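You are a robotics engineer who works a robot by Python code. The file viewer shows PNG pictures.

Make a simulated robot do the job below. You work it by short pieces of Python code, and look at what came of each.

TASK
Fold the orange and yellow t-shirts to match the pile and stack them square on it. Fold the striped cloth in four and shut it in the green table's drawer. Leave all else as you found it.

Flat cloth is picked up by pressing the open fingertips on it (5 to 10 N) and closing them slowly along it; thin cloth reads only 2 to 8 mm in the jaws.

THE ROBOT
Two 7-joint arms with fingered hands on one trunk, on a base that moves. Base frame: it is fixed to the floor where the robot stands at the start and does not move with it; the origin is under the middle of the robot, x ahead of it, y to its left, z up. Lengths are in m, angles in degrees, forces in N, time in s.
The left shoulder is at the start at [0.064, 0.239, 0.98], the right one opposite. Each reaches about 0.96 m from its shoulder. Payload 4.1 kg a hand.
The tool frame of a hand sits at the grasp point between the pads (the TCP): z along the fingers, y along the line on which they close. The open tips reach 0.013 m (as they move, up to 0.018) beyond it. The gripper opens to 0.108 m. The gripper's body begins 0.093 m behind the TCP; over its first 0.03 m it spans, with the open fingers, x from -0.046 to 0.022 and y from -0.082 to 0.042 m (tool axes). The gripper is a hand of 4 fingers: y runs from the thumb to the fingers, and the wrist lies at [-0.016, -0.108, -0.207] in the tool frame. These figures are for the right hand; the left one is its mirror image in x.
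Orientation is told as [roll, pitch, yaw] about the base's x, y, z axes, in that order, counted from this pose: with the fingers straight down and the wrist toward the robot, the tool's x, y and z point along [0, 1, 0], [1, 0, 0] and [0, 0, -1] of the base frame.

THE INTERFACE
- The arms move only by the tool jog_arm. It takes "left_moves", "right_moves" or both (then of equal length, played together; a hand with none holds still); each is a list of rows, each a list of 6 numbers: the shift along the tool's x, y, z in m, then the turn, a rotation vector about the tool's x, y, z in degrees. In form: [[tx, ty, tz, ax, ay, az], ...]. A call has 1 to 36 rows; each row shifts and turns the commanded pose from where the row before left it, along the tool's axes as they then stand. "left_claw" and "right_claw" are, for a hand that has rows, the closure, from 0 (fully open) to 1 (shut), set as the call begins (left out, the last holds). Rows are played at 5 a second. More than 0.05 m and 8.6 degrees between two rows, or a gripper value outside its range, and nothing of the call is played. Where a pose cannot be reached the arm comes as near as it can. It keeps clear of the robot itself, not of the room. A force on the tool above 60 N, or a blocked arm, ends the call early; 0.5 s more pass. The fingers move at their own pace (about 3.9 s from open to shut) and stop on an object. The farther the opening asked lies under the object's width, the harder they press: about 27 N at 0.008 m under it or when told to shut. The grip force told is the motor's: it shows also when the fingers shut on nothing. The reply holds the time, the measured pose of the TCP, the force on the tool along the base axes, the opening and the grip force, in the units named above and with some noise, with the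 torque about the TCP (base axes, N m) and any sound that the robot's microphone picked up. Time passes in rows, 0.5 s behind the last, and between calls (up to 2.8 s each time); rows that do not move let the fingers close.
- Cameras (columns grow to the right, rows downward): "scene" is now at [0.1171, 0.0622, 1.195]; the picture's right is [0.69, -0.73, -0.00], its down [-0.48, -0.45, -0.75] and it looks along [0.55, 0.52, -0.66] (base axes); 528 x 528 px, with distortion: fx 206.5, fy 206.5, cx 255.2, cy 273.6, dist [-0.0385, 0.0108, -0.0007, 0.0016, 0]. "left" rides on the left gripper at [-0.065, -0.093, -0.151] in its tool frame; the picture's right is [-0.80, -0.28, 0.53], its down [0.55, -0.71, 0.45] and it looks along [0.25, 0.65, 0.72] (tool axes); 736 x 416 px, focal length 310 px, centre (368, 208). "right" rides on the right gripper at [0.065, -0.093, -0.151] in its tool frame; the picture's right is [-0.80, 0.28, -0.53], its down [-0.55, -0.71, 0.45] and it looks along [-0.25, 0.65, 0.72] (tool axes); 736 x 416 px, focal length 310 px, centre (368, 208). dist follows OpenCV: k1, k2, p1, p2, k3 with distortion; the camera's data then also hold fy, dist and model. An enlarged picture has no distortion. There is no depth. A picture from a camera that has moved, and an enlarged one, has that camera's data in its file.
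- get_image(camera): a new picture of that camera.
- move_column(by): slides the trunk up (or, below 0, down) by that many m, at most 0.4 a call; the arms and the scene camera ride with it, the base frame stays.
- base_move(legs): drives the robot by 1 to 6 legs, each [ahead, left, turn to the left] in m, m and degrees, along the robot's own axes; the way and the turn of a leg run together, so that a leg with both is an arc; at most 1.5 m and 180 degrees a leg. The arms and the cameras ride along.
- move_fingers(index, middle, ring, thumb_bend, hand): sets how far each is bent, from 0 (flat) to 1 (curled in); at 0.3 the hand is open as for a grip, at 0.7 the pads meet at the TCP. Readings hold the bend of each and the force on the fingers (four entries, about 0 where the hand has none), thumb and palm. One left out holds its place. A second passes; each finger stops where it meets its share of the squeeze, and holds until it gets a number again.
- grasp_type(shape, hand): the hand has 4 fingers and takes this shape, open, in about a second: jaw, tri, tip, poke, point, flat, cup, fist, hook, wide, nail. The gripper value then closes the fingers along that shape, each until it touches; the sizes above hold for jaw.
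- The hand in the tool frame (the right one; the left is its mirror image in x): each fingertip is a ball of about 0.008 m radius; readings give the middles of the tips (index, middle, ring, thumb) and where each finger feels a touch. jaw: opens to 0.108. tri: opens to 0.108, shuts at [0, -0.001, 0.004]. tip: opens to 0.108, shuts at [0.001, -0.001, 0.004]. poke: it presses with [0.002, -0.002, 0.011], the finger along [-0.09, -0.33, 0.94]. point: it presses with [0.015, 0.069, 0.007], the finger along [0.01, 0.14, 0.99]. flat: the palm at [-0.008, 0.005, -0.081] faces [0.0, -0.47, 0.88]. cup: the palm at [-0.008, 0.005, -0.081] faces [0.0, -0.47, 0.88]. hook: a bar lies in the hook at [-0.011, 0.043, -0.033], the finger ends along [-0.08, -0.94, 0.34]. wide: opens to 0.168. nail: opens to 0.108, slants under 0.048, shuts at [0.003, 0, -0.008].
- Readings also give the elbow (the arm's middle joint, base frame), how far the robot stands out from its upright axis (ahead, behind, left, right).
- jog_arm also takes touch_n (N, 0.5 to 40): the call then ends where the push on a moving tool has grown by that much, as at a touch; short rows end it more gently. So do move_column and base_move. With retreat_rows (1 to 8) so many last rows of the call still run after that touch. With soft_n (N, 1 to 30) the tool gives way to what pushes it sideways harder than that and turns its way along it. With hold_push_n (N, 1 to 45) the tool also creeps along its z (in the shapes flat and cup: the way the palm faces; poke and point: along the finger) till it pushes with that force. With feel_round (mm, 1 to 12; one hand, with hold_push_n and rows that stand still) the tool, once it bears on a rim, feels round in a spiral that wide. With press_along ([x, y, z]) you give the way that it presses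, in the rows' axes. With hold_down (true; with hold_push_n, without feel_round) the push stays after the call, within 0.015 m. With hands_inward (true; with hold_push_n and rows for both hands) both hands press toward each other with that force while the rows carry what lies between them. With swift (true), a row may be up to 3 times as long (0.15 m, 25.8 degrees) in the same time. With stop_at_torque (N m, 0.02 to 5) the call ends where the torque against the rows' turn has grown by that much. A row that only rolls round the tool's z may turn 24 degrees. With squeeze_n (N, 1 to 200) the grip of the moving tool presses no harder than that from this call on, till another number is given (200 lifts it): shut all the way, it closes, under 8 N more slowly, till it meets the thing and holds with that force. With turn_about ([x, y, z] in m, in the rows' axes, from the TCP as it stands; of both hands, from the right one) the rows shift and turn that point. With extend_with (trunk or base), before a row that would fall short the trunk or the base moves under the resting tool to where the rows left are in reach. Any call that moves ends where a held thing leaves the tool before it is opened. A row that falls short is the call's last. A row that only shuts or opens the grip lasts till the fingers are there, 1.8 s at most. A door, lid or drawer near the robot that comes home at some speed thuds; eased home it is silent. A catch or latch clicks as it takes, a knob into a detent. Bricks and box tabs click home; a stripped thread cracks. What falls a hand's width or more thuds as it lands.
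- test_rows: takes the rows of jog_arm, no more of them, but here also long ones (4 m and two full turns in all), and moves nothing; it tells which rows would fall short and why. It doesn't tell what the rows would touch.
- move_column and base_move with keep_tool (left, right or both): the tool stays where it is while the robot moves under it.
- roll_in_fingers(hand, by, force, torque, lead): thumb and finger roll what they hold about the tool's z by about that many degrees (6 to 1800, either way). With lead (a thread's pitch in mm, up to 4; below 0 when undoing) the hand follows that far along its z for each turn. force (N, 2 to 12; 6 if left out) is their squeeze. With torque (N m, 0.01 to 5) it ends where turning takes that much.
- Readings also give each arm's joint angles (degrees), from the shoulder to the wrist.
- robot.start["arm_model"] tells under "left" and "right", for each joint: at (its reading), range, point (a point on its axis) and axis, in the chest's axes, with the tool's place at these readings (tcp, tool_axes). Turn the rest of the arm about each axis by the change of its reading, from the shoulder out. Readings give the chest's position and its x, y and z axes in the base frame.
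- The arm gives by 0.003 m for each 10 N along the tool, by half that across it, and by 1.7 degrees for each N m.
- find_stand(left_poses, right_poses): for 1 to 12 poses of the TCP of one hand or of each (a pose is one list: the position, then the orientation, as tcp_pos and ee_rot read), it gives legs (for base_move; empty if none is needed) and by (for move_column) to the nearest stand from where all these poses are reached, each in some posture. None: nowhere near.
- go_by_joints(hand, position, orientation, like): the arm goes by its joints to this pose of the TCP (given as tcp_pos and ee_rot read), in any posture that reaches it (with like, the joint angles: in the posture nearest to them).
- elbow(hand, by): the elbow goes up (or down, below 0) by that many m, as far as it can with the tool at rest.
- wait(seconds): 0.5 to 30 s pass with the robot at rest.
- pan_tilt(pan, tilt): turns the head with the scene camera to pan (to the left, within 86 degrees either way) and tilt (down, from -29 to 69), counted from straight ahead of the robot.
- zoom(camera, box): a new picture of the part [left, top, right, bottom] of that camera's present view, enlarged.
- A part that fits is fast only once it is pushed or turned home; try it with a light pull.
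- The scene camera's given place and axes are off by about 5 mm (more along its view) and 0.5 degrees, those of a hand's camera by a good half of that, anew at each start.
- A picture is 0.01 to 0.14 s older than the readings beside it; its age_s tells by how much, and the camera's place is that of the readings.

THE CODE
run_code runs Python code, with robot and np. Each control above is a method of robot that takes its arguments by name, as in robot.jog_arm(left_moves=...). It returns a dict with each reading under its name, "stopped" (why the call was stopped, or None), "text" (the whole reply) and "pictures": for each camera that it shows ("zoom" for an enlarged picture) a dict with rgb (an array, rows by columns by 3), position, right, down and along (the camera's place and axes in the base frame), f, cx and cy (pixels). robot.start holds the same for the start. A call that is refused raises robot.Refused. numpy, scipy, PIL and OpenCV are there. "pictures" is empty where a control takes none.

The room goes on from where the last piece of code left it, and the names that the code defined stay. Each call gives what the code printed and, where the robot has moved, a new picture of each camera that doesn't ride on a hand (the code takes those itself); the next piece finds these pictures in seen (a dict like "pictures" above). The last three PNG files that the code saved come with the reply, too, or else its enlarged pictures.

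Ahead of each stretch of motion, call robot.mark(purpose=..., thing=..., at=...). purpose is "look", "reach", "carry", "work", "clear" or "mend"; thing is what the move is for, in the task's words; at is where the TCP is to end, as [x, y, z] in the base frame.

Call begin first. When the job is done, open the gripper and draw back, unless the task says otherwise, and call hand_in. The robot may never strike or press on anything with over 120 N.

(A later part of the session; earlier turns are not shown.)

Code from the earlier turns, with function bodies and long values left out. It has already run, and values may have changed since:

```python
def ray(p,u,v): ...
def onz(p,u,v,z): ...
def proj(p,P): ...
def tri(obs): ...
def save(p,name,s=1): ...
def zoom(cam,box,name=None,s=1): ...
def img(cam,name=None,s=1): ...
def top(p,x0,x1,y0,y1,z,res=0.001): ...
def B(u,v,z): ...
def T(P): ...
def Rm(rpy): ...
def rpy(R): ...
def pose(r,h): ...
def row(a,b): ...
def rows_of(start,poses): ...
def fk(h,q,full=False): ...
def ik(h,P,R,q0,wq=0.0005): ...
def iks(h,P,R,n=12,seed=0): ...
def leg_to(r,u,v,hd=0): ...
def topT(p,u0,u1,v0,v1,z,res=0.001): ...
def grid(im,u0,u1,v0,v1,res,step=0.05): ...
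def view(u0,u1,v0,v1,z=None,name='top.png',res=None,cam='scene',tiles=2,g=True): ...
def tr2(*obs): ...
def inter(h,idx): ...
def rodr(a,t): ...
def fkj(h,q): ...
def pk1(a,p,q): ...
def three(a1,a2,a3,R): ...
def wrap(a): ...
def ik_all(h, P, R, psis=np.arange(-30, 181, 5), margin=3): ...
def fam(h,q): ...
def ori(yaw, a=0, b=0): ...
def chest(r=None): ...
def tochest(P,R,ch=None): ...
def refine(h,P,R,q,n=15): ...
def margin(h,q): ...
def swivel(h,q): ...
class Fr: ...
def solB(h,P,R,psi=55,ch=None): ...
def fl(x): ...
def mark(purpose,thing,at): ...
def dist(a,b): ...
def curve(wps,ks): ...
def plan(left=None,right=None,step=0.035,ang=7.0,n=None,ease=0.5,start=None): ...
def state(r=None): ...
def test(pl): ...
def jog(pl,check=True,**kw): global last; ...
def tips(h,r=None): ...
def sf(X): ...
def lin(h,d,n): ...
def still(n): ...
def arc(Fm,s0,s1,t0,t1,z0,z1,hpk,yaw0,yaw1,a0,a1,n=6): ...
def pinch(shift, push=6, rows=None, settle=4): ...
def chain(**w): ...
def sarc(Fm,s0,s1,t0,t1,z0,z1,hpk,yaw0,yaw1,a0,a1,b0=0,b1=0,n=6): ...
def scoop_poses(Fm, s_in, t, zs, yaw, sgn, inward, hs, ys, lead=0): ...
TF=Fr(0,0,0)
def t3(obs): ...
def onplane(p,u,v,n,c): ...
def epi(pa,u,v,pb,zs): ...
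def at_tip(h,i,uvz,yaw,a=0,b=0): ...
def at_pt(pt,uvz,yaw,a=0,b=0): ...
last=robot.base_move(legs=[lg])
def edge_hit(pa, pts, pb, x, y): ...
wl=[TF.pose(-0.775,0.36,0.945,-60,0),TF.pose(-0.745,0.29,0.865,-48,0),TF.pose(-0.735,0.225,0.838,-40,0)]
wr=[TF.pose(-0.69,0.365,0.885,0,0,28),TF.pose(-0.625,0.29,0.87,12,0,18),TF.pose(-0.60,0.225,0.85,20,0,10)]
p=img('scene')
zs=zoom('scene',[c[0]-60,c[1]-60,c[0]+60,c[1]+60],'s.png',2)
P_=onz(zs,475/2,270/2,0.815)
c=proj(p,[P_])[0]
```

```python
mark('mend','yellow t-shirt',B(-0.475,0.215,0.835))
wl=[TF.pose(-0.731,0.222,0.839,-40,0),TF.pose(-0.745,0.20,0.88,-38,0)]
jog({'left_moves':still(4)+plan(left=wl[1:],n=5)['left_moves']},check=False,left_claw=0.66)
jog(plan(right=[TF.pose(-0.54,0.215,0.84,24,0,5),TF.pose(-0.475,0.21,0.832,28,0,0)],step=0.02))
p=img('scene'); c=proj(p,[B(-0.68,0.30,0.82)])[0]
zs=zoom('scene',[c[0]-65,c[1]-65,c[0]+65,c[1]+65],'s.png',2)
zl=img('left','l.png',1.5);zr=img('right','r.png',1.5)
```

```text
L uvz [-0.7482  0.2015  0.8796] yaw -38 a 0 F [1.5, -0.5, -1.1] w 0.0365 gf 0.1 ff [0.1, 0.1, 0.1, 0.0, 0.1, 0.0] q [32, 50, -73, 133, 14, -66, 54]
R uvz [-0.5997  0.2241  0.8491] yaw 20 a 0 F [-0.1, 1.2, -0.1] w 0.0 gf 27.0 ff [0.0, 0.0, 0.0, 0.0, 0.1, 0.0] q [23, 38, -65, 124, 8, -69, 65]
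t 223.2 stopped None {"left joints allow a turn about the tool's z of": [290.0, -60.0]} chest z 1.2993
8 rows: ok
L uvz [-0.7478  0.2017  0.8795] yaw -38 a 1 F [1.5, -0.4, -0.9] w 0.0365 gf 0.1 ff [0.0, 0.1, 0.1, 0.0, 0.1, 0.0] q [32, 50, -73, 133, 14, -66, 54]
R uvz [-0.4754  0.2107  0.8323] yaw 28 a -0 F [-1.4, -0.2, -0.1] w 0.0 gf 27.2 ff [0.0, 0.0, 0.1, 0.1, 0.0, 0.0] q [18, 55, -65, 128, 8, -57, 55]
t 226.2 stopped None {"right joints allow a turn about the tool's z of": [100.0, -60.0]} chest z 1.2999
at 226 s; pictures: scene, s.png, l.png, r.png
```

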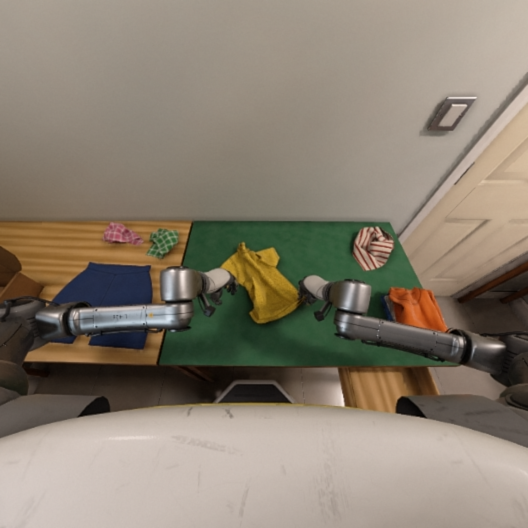

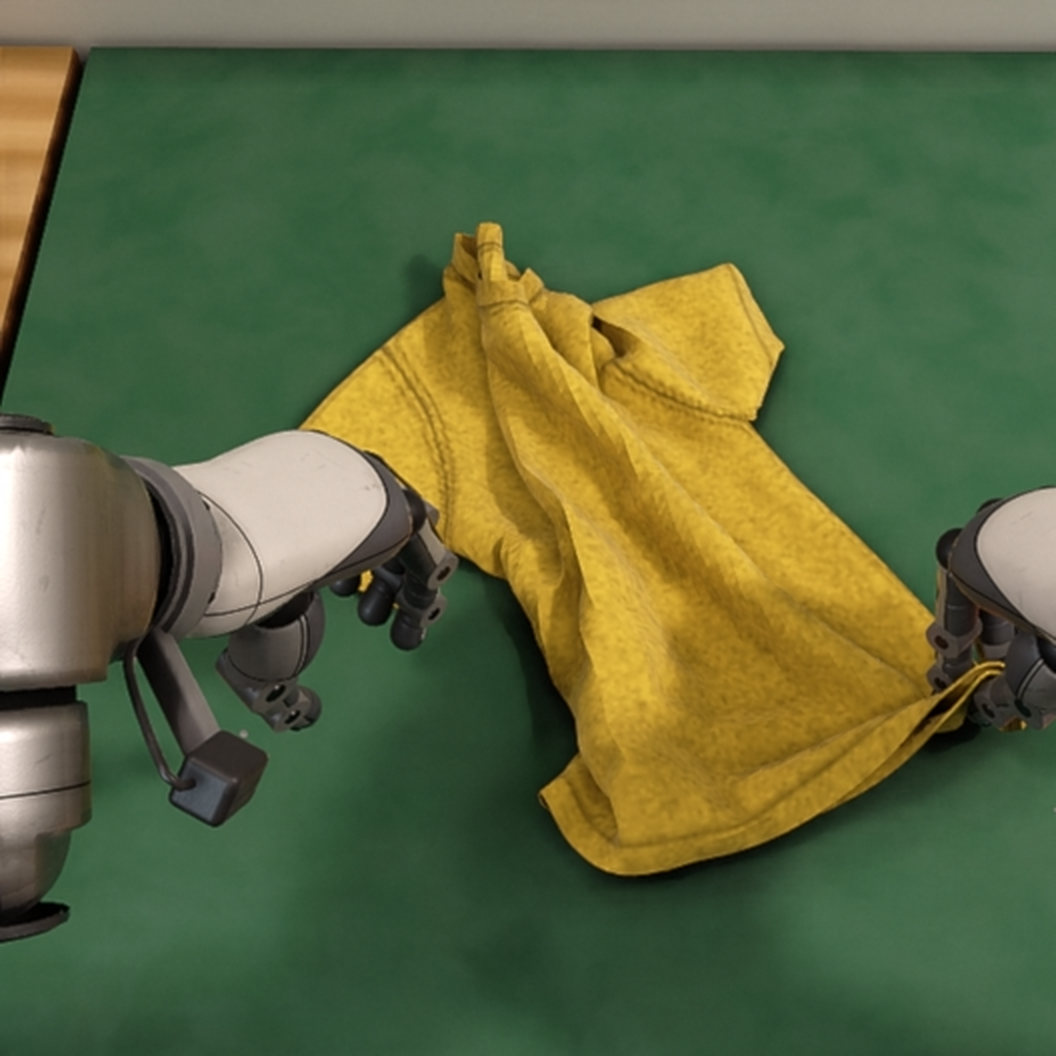

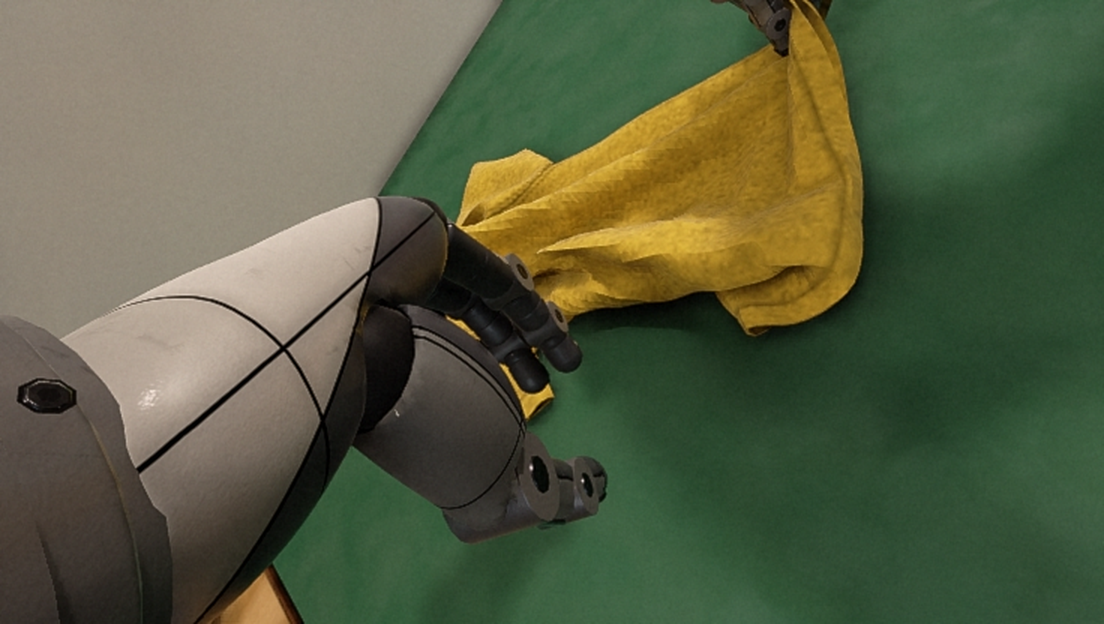

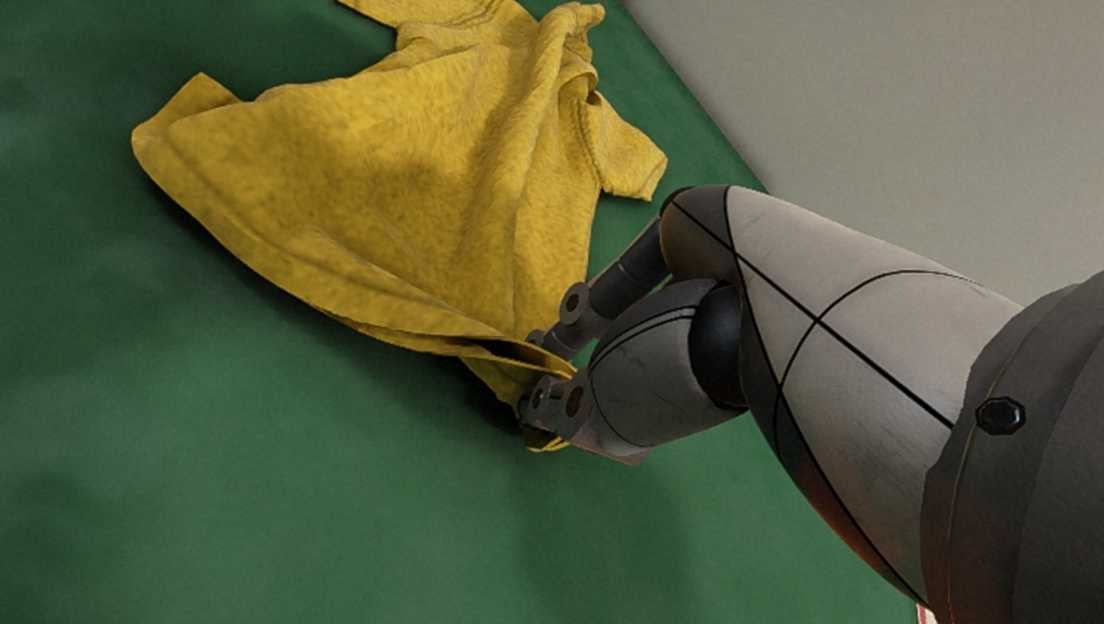

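```python
print('B',t3([(zs,540/2,795/2),(zl,750/1.5,335/1.5),(zr,201/1.5,72/1.5)]))
for nm,(x,y) in dict(B=(540,795),side=(578,755),h1=(570,850),h2=(610,873),h3=(680,870),h4=(780,835),h5=(880,780),armR=(755,420),cuffR1=(783,348),cuffR2=(735,263),armL=(440,545),neck=(490,225)).items():
    print(nm,T(onz(zs,x/2,y/2,0.803)).round(3))
c=proj(p,[B(-0.66,0.18,0.81)])[0]
zs2=zoom('scene',[c[0]-18,c[1]-18,c[0]+18,c[1]+18],'s.png',2)
zl2=zoom('left',[440,140,600,240],'l.png',1.5)
zr2=zoom('right',[70,30,230,130],'r.png',1.5)
```

```text
B (array([-0.6735,  0.1732,  0.8087]), array([0.0017, 0.0035, 0.0049]))
B [-0.675  0.174  0.803]
side [-0.658  0.193  0.803]
h1 [-0.661  0.149  0.803]
h2 [-0.644  0.138  0.803]
h3 [-0.613  0.14   0.803]
h4 [-0.569  0.156  0.803]
h5 [-0.523  0.182  0.803]
armR [-0.569  0.379  0.803]
cuffR1 [-0.552  0.426  0.803]
cuffR2 [-0.574  0.485  0.803]
armL [-0.726  0.304  0.803]
neck [-0.71   0.512  0.803]
at 226 s; pictures: s.png, l.png, r.png
```

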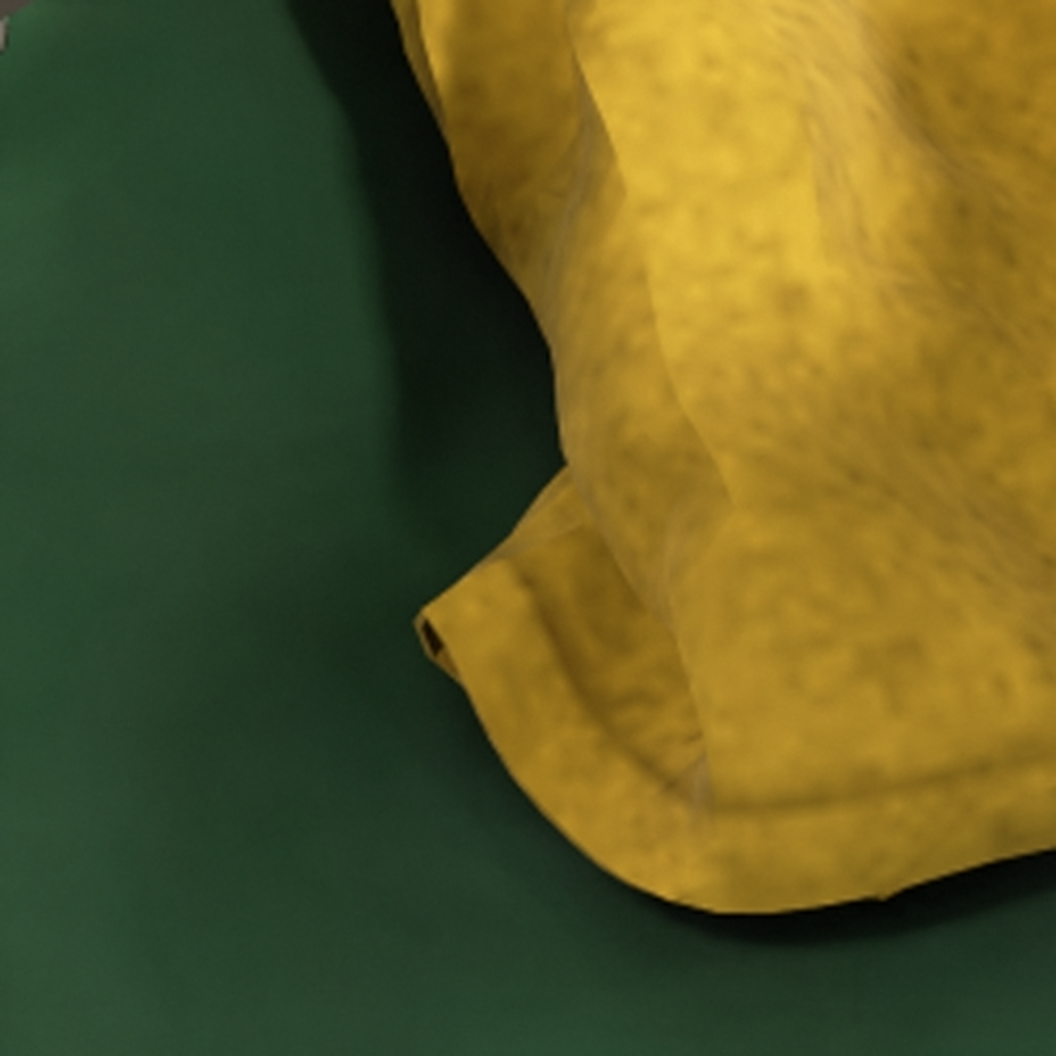

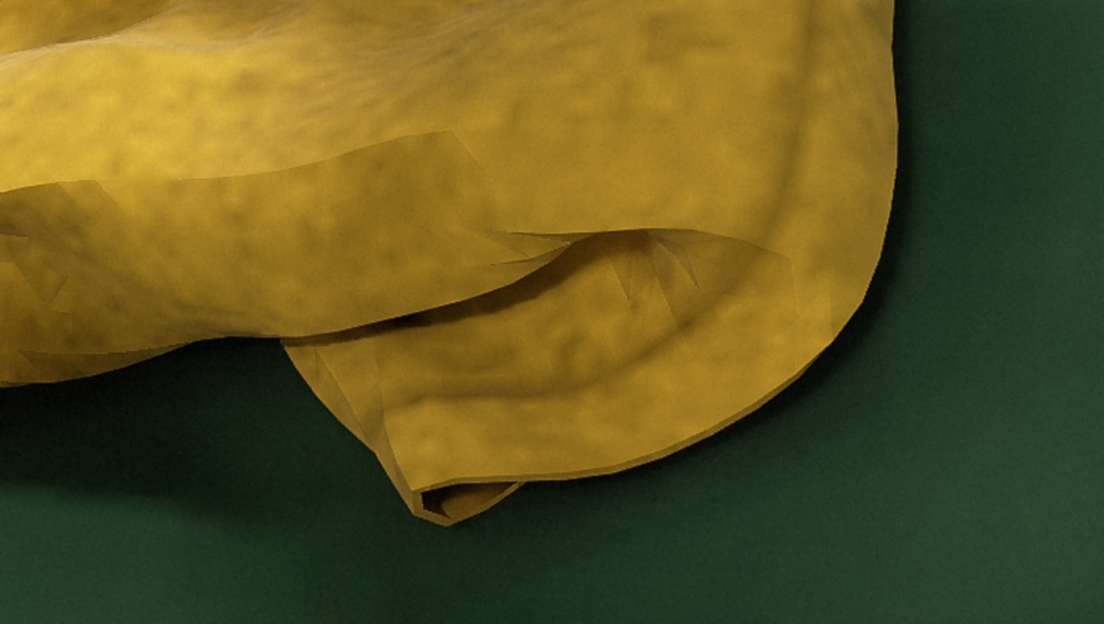

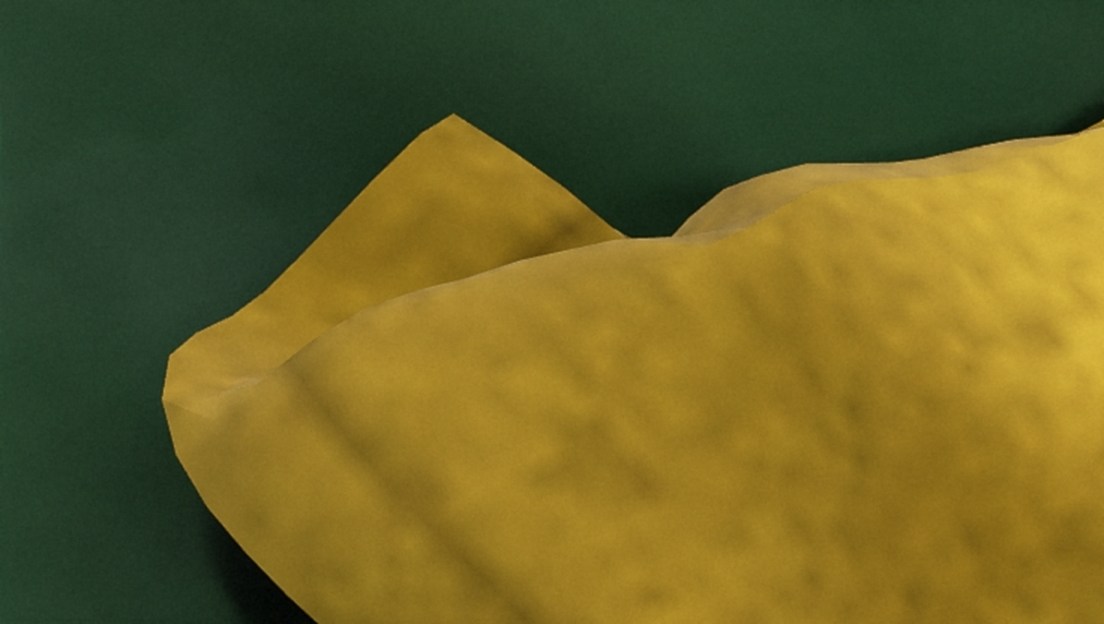

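```python
pt=(0.0,0.026,0.004)
w=[at_pt(pt,(-0.685,0.175,0.855),-60,6),at_pt(pt,(-0.662,0.167,0.828),-70,10),at_pt(pt,(-0.660,0.166,0.8115),-70,10)]
mark('reach','yellow t-shirt',w[-1])
jog(plan(left=w,step=0.016))
print(tips('left').round(4))
pl=plan(left=[at_pt(pt,(-0.693,0.155,0.8115),-35,10)],n=7)
mark('work','yellow t-shirt',B(-0.708,0.134,0.82))
jog({'left_moves':still(2)+pl['left_moves']},check=False,hold_push_n=4)
print(tips('left').round(4))
p=img('scene'); c=proj(p,[B(-0.67,0.18,0.81)])[0]
zs2=zoom('scene',[c[0]-25,c[1]-25,c[0]+25,c[1]+25],'s.png',2)
zl2=zoom('left',[280,150,520,320],'l.png',1.5)
zr2=zoom('right',[30,0,270,150],'r.png',1.5)
```

```text
8 rows: ok
L uvz [-0.6835  0.1579  0.8193] yaw -70 a 10 F [1.1, -1.4, 0.6] w 0.0365 gf 0.0 ff [0.1, 0.1, 0.0, 0.1, 0.0, 0.0] q [44, 41, -87, 125, 31, -58, 30]
R uvz [-0.4752  0.2102  0.8323] yaw 28 a -0 F [-1.9, 0.3, -1.1] w 0.0 gf 27.4 ff [0.0, 0.1, 0.0, 0.0, 0.0, 0.0] q [18, 55, -65, 128, 8, -57, 55]
t 229.2 stopped None {"left joints allow a turn about the tool's z of": [240.0, -110.0]} chest z 1.2987
[[-0.6571  0.158   0.8102]
 [-0.6634  0.1764  0.8102]
 [-0.6675  0.1924  0.8148]
 [-0.7091  0.1513  0.8208]]
L uvz [-0.7074  0.1348  0.8192] yaw -34 a 10 F [1.1, -0.7, 1.5] w 0.0365 gf 0.1 ff [0.0, 0.1, 0.0, 0.0, 0.1, 0.1] q [28, 39, -80, 130, 10, -78, 59]
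R uvz [-0.4751  0.2101  0.8324] yaw 28 a -0 F [-2.0, 0.2, -1.1] w 0.0 gf 27.3 ff [0.0, 0.1, 0.1, 0.0, 0.0, 0.1] q [19, 55, -65, 128, 8, -57, 55]
t 231.6 stopped None {"left joints allow a turn about the tool's z of": [300.0, -50.0]} chest z 1.2987
[[-0.6853  0.1505  0.8096]
 [-0.7014  0.162   0.8092]
 [-0.7143  0.1722  0.8148]
 [-0.7244  0.1145  0.8207]]
at 232 s; pictures: scene, s.png, l.png, r.png
```

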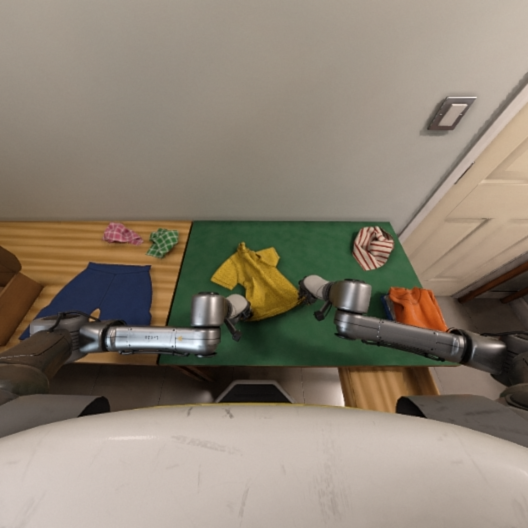

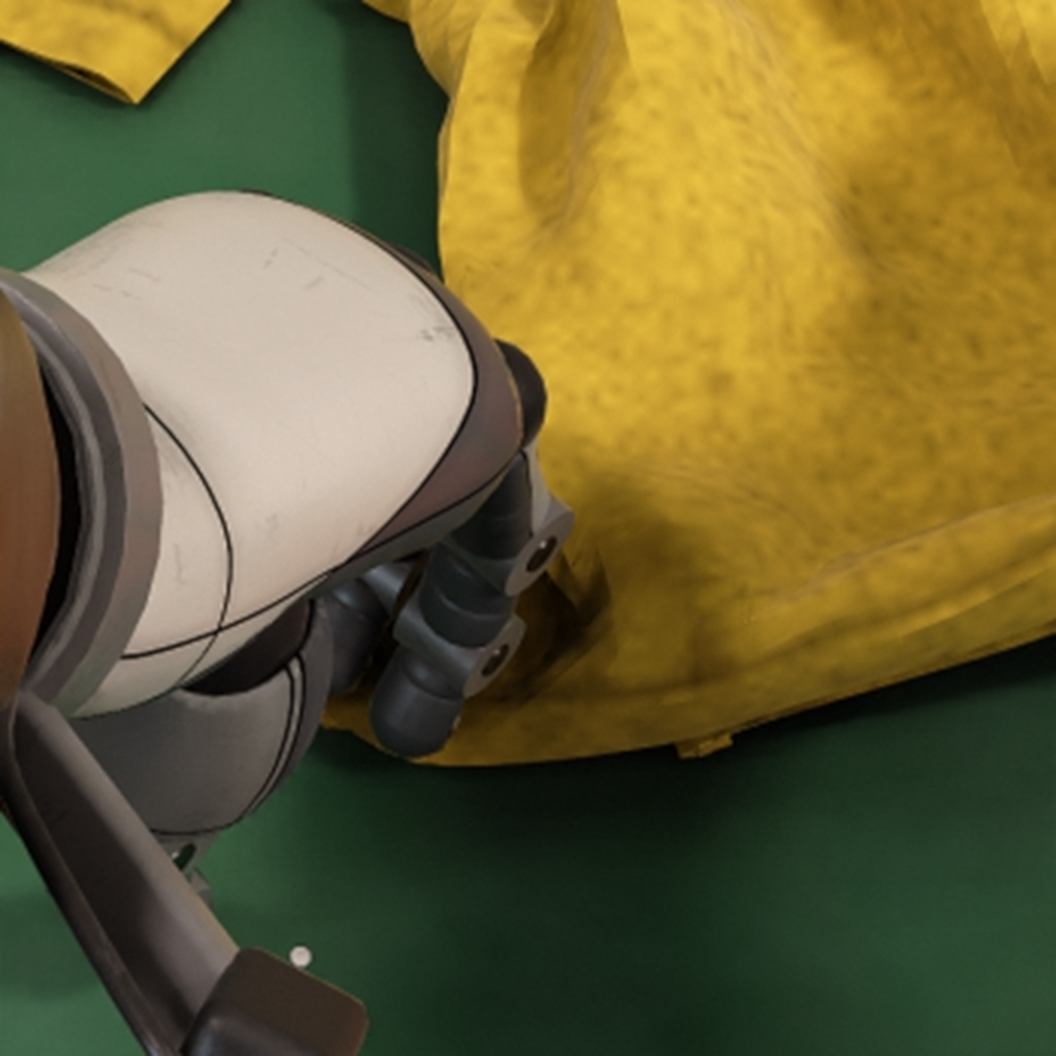

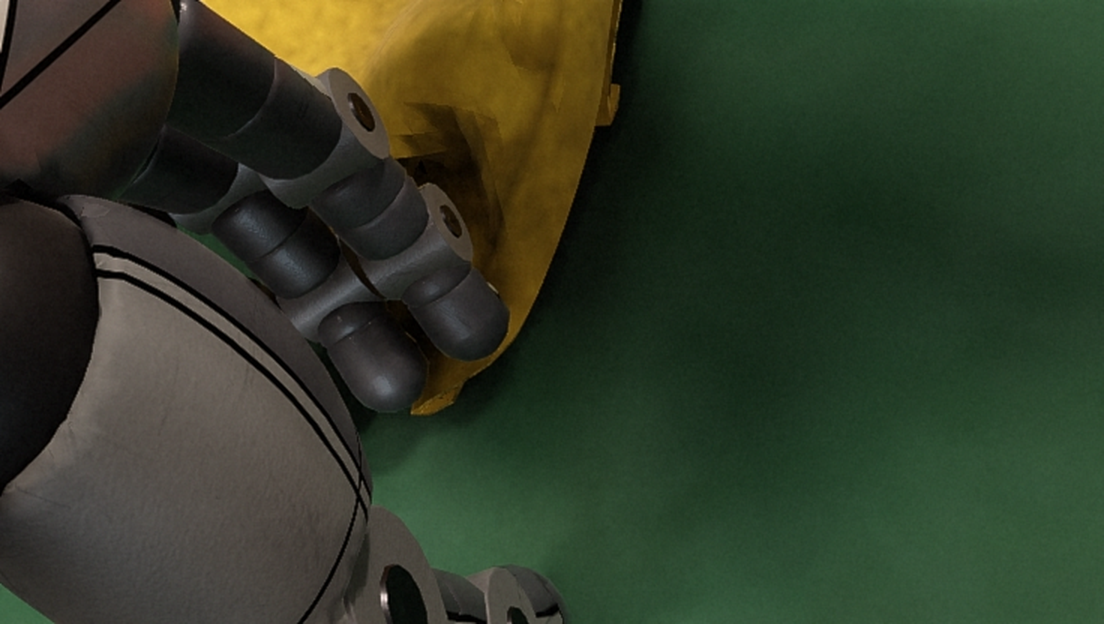

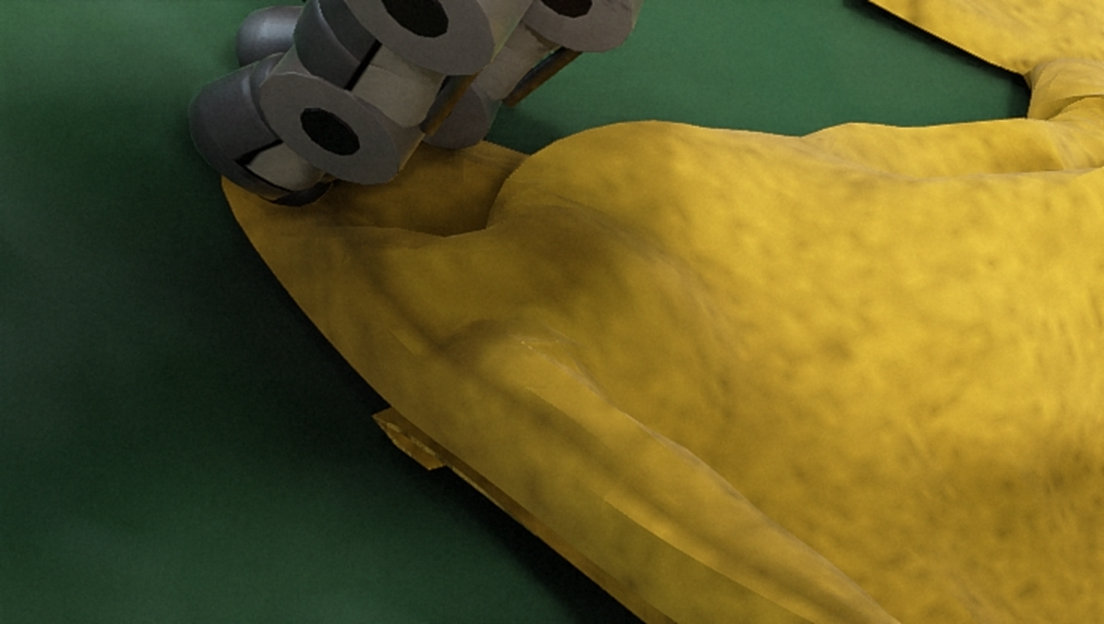

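```python
for nm,(x,y) in dict(B=(415,412),B2=(450,403),hem=(520,335),hem2=(570,215),nose=(445,150),valley=(500,250)).items():
    print('L',nm,[T(onz(zl2,x/1.5,y/1.5,z)).round(3) for z in (0.803,0.815)])
for nm,(x,y) in dict(side=(485,142),side2=(528,155),nose=(492,225),nose2=(510,175),v=(440,235),hem=(225,185),hem2=(330,340),r=(620,122)).items():
    print('R',nm,[T(onz(zr2,x/1.5,y/1.5,z)).round(3) for z in (0.803,0.815,0.825)])
for nm,(x,y) in dict(B=(328,725),hem=(420,765),hem2=(600,757),nose=(575,610),nose2=(548,560),r=(440,270)).items():
    print('S',nm,[T(onz(zs2,x/2,y/2,z)).round(3) for z in (0.803,0.815,0.825)])
```

```text
L B [array([-0.707,  0.154,  0.803]), array([-0.706,  0.146,  0.815])]
L B2 [array([-0.702,  0.148,  0.803]), array([-0.702,  0.141,  0.815])]
L hem [array([-0.686,  0.141,  0.803]), array([-0.686,  0.135,  0.815])]
L hem2 [array([-0.663,  0.143,  0.803]), array([-0.664,  0.136,  0.815])]
L nose [array([-0.66 ,  0.174,  0.803]), array([-0.662,  0.166,  0.815])]
L valley [array([-0.673,  0.153,  0.803]), array([-0.675,  0.146,  0.815])]
R side [array([-0.693,  0.186,  0.803]), array([-0.679,  0.18 ,  0.815]), array([-0.668,  0.175,  0.825])]
R side2 [array([-0.69 ,  0.191,  0.803]), array([-0.676,  0.185,  0.815]), array([-0.665,  0.18 ,  0.825])]
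R nose [array([-0.675,  0.18 ,  0.803]), array([-0.663,  0.174,  0.815]), array([-0.653,  0.17 ,  0.825])]
R nose2 [array([-0.686,  0.187,  0.803]), array([-0.672,  0.181,  0.815]), array([-0.662,  0.176,  0.825])]
R v [array([-0.674,  0.172,  0.803]), array([-0.661,  0.167,  0.815]), array([-0.651,  0.163,  0.825])]
R hem [array([-0.683,  0.15 ,  0.803]), array([-0.67 ,  0.147,  0.815]), array([-0.66 ,  0.144,  0.825])]
R hem2 [array([-0.655,  0.151,  0.803]), array([-0.644,  0.147,  0.815]), array([-0.635,  0.144,  0.825])]
R r [array([-0.698,  0.209,  0.803]), array([-0.684,  0.202,  0.815]), array([-0.672,  0.196,  0.825])]
S B [array([-0.705,  0.15 ,  0.803]), array([-0.704,  0.145,  0.815]), array([-0.703,  0.141,  0.825])]
S hem [array([-0.689,  0.143,  0.803]), array([-0.689,  0.138,  0.815]), array([-0.688,  0.135,  0.825])]
S hem2 [array([-0.659,  0.145,  0.803]), array([-0.659,  0.14 ,  0.815]), array([-0.659,  0.136,  0.825])]
S nose [array([-0.664,  0.171,  0.803]), array([-0.664,  0.166,  0.815]), array([-0.663,  0.161,  0.825])]
S nose2 [array([-0.669,  0.18 ,  0.803]), array([-0.668,  0.174,  0.815]), array([-0.668,  0.17 ,  0.825])]
S r [array([-0.689,  0.235,  0.803]), array([-0.688,  0.229,  0.815]), array([-0.688,  0.223,  0.825])]
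at 232 s; pictures: none, as the robot has not moved
```

```python
def pinch2(sh,da,push=6,settle=4,rows=4):
    # sh: hand -> TCP's way along tool y; da: hand -> more tilt while shutting
    jog({h+'_moves':still(settle) for h in sh},check=False,hold_push_n=push)
    w=max(last[h+'_gripper_width'] for h in sh);n=max(2,int(round(w/0.0056))-1)
    jog({h+'_moves':[[0,s/n,0,da.get(h,0)/n,0,0]]*n+still(rows) for h,s in sh.items()},check=False,hold_push_n=push,**{h+'_claw':1 for h in sh})
w=[at_pt(pt,(-0.690,0.156,0.824),-45,6),at_pt(pt,(-0.674,0.161,0.826),-66,0),at_pt(pt,(-0.6695,0.1625,0.8135),-72,-3)]
mark('reach','yellow t-shirt',w[-1])
jog(plan(left=w,step=0.012))
print(tips('left').round(4))
p=img('scene'); c=proj(p,[B(-0.685,0.16,0.81)])[0]
zs2=zoom('scene',[c[0]-20,c[1]-20,c[0]+20,c[1]+20],'s.png',2)
zl2=zoom('left',[280,180,520,350],'l.png',1.5)
```

```text
7 rows: ok
L uvz [-0.696   0.1547  0.8148] yaw -72 a -3 F [0.1, -0.5, 0.8] w 0.0377 gf 0.2 ff [0.1, 0.1, 0.0, 0.0, 0.0, 0.1] q [37, 48, -86, 125, 22, -40, 27]
R uvz [-0.4755  0.2102  0.8323] yaw 28 a -0 F [-1.9, 0.3, -1.0] w 0.0 gf 26.6 ff [0.0, 0.1, 0.0, 0.0, 0.1, 0.0] q [18, 55, -65, 128, 8, -57, 55]
t 233.5 stopped None {"left joints allow a turn about the tool's z of": [50.0, -130.0]} chest z 1.2987
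[[-0.6675  0.154   0.8112]
 [-0.6741  0.1725  0.8119]
 [-0.6784  0.1886  0.8161]
 [-0.7215  0.149   0.8104]]
at 233 s; pictures: scene, s.png, l.png
```

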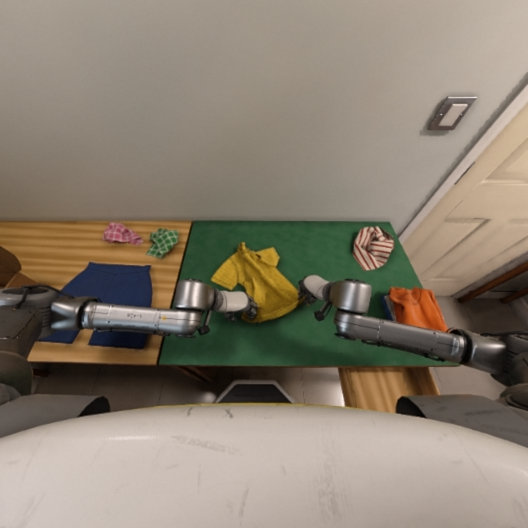

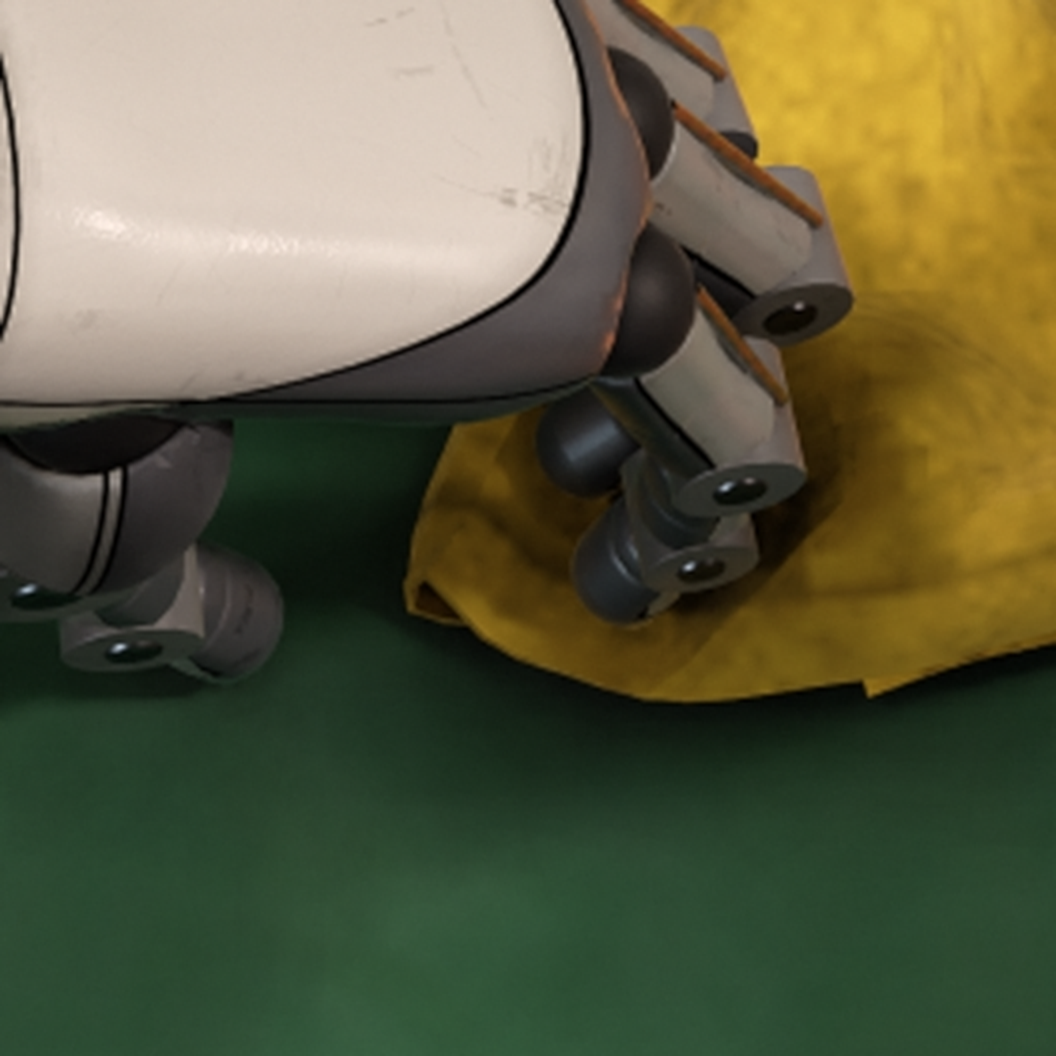

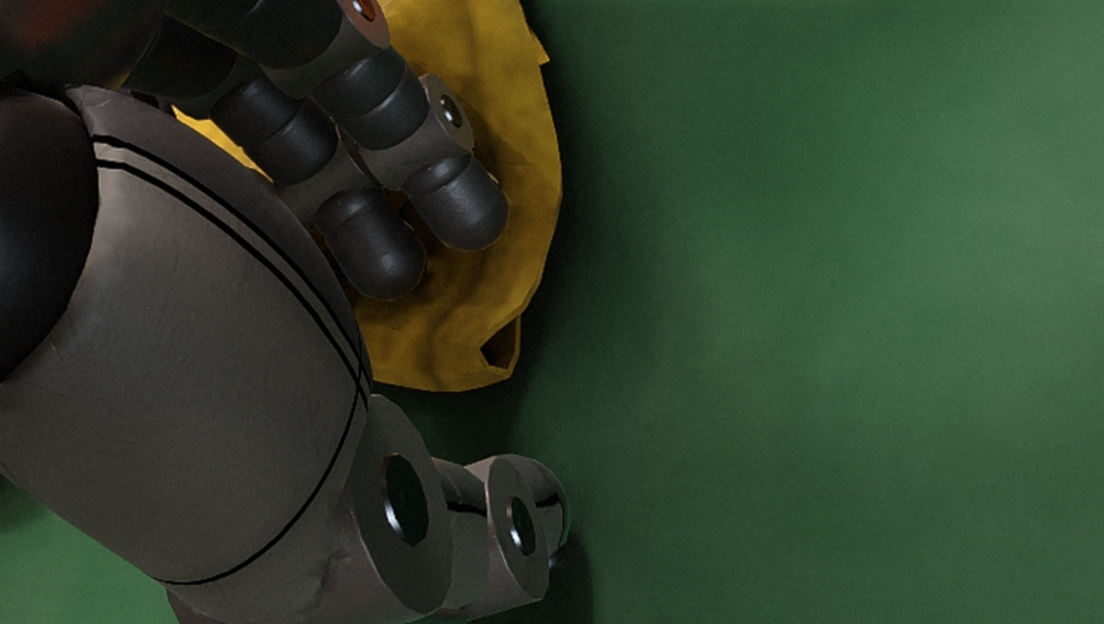

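```python
print('B',t3([(zs2,408/2,605/2),(zl2,507/1.5,374/1.5)]))
w=[at_pt(pt,(-0.665,0.1625,0.821),-74,-3),at_pt(pt,(-0.658,0.163,0.820),-76,-4),at_pt(pt,(-0.6565,0.163,0.8135),-76,-4)]
jog(plan(left=w,step=0.008))
print(tips('left').round(4))
zl2=zoom('left',[280,180,520,350],'l.png',1.5)
p=img('scene'); c=proj(p,[B(-0.685,0.16,0.81)])[0]
zs2=zoom('scene',[c[0]-20,c[1]-20,c[0]+20,c[1]+20],'s.png',2)
```

```text
B (array([-0.7016,  0.1501,  0.8063]), array([0.0004, 0.0004]))
4 rows: ok
L uvz [-0.6807  0.1557  0.8164] yaw -76 a -4 F [0.0, 0.2, 0.4] w 0.0377 gf 0.0 ff [0.0, 0.0, 0.1, 0.1, 0.1, 0.0] q [40, 47, -88, 124, 25, -38, 24]
R uvz [-0.4754  0.2101  0.8325] yaw 28 a -0 F [-1.9, 0.3, -1.0] w 0.0 gf 27.2 ff [0.1, 0.0, 0.1, 0.1, 0.0, 0.0] q [18, 55, -65, 128, 8, -57, 55]
t 234.8 stopped None {"left joints allow a turn about the tool's z of": [50.0, -130.0]} chest z 1.2987
[[-0.6523  0.1532  0.8133]
 [-0.6576  0.1721  0.8141]
 [-0.6609  0.1884  0.8184]
 [-0.7065  0.1519  0.8114]]
at 235 s; pictures: scene, l.png, s.png
```

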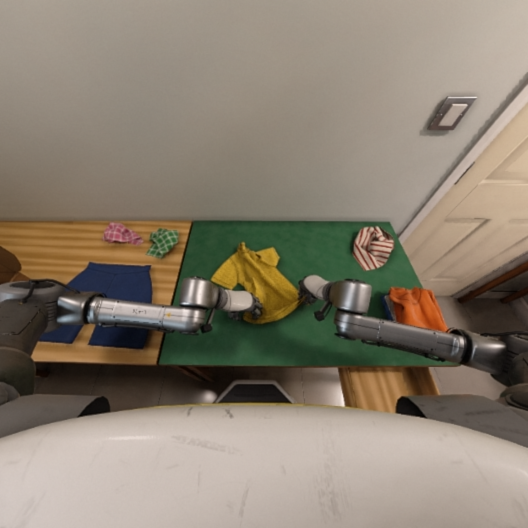

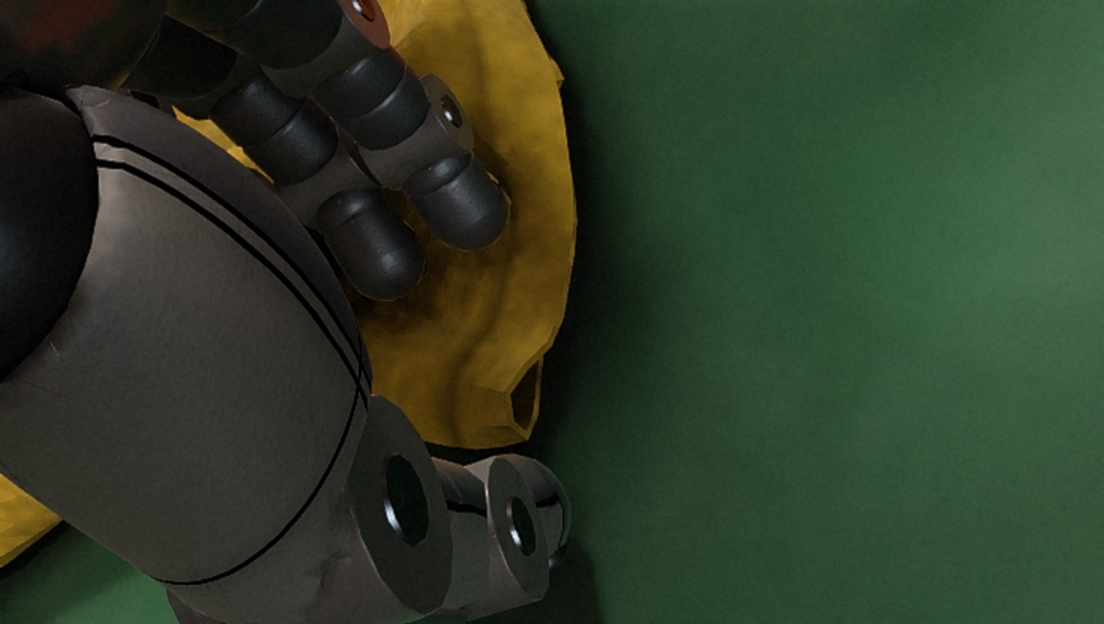

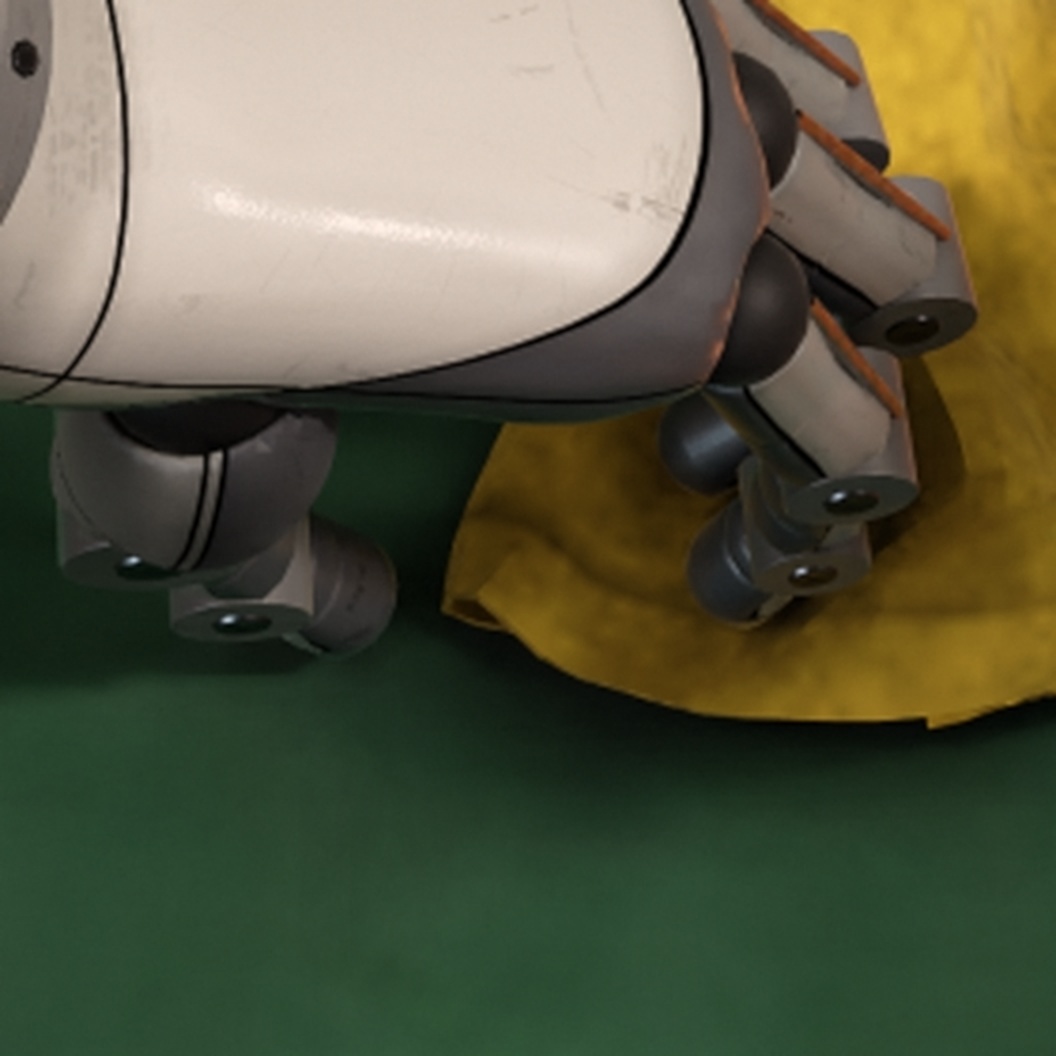

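```python
pinch2({'left':0.013},{'left':-4},push=6)
print(tips('left').round(4))
mark('work','yellow t-shirt',B(-0.70,0.18,0.90))
jog(plan(left=[TF.pose(-0.69,0.175,0.90,-60,-3)],right=[TF.pose(-0.50,0.195,0.90,30,0)],step=0.02))
p=img('scene'); c=proj(p,[B(-0.60,0.2,0.88)])[0]
zs2=zoom('scene',[c[0]-55,c[1]-55,c[0]+55,c[1]+55],'s.png',2)
zl2=img('left','l.png',1.5);zr2=img('right','r.png',1.5)
```

```text
L uvz [-0.6809  0.1559  0.8147] yaw -76 a -4 F [-1.1, -0.9, 5.0] w 0.0379 gf 0.0 ff [0.0, 0.1, 0.1, 0.0, 4.6, 0.0] q [40, 47, -88, 123, 25, -38, 24]
R uvz [-0.4755  0.2101  0.8324] yaw 28 a -0 F [-1.7, 0.4, -1.1] w 0.0 gf 26.4 ff [0.0, 0.0, 0.0, 0.0, 0.0, 0.0] q [19, 55, -65, 128, 8, -57, 55]
t 236.1 stopped None {'left_mean force': [-0.75, -0.66, 4.92], 'left_touch': [None, None, None, [-0.0021, -0.031, 0.0131]], 'right_mean force': [-1.75, 0.36, -1.08], "left joints allow a turn about the tool's z of": [50.0, -130.0]} chest z 1.2987
L uvz [-0.6677  0.1593  0.8141] yaw -76 a -8 F [0.7, -0.4, 0.2] w 0.0 gf 27.2 ff [0.1, 0.0, 0.0, 0.0, 0.0, 0.1] q [37, 46, -86, 122, 22, -34, 23]
R uvz [-0.4753  0.2102  0.8325] yaw 28 a -0 F [-1.6, 0.3, -1.0] w 0.0 gf 26.8 ff [0.0, 0.0, 0.0, 0.0, 0.0, 0.1] q [19, 55, -65, 128, 8, -57, 55]
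t 238.6 stopped None {'left_mean force': [-1.08, -0.44, 4.08], 'right_mean force': [-1.69, 0.33, -1.05], "left joints allow a turn about the tool's z of": [160.0, -130.0]} chest z 1.2986
[[-0.6612  0.1494  0.8096]
 [-0.6801  0.1676  0.8152]
 [-0.6743  0.1861  0.814 ]
 [-0.6621  0.1582  0.8148]]
6 rows: ok
L uvz [-0.6905  0.1756  0.8998] yaw -60 a -3 F [1.1, -1.0, -0.2] w 0.0 gf 2.9 ff [0.0, 0.1, 0.0, 0.1, 0.0, 0.1] q [38, 49, -78, 135, 22, -56, 39]
R uvz [-0.4997  0.1947  0.8993] yaw 30 a -0 F [-1.8, 0.9, -0.1] w 0.0 gf 26.9 ff [0.1, 0.0, 0.0, 0.1, 0.0, 0.0] q [23, 56, -64, 139, 12, -68, 56]
t 240.7 stopped None {"left joints allow a turn about the tool's z of": [290.0, -100.0], "right joints allow a turn about the tool's z of": [80.0, -290.0]} chest z 1.2987
at 241 s; pictures: scene, s.png, l.png, r.png
```

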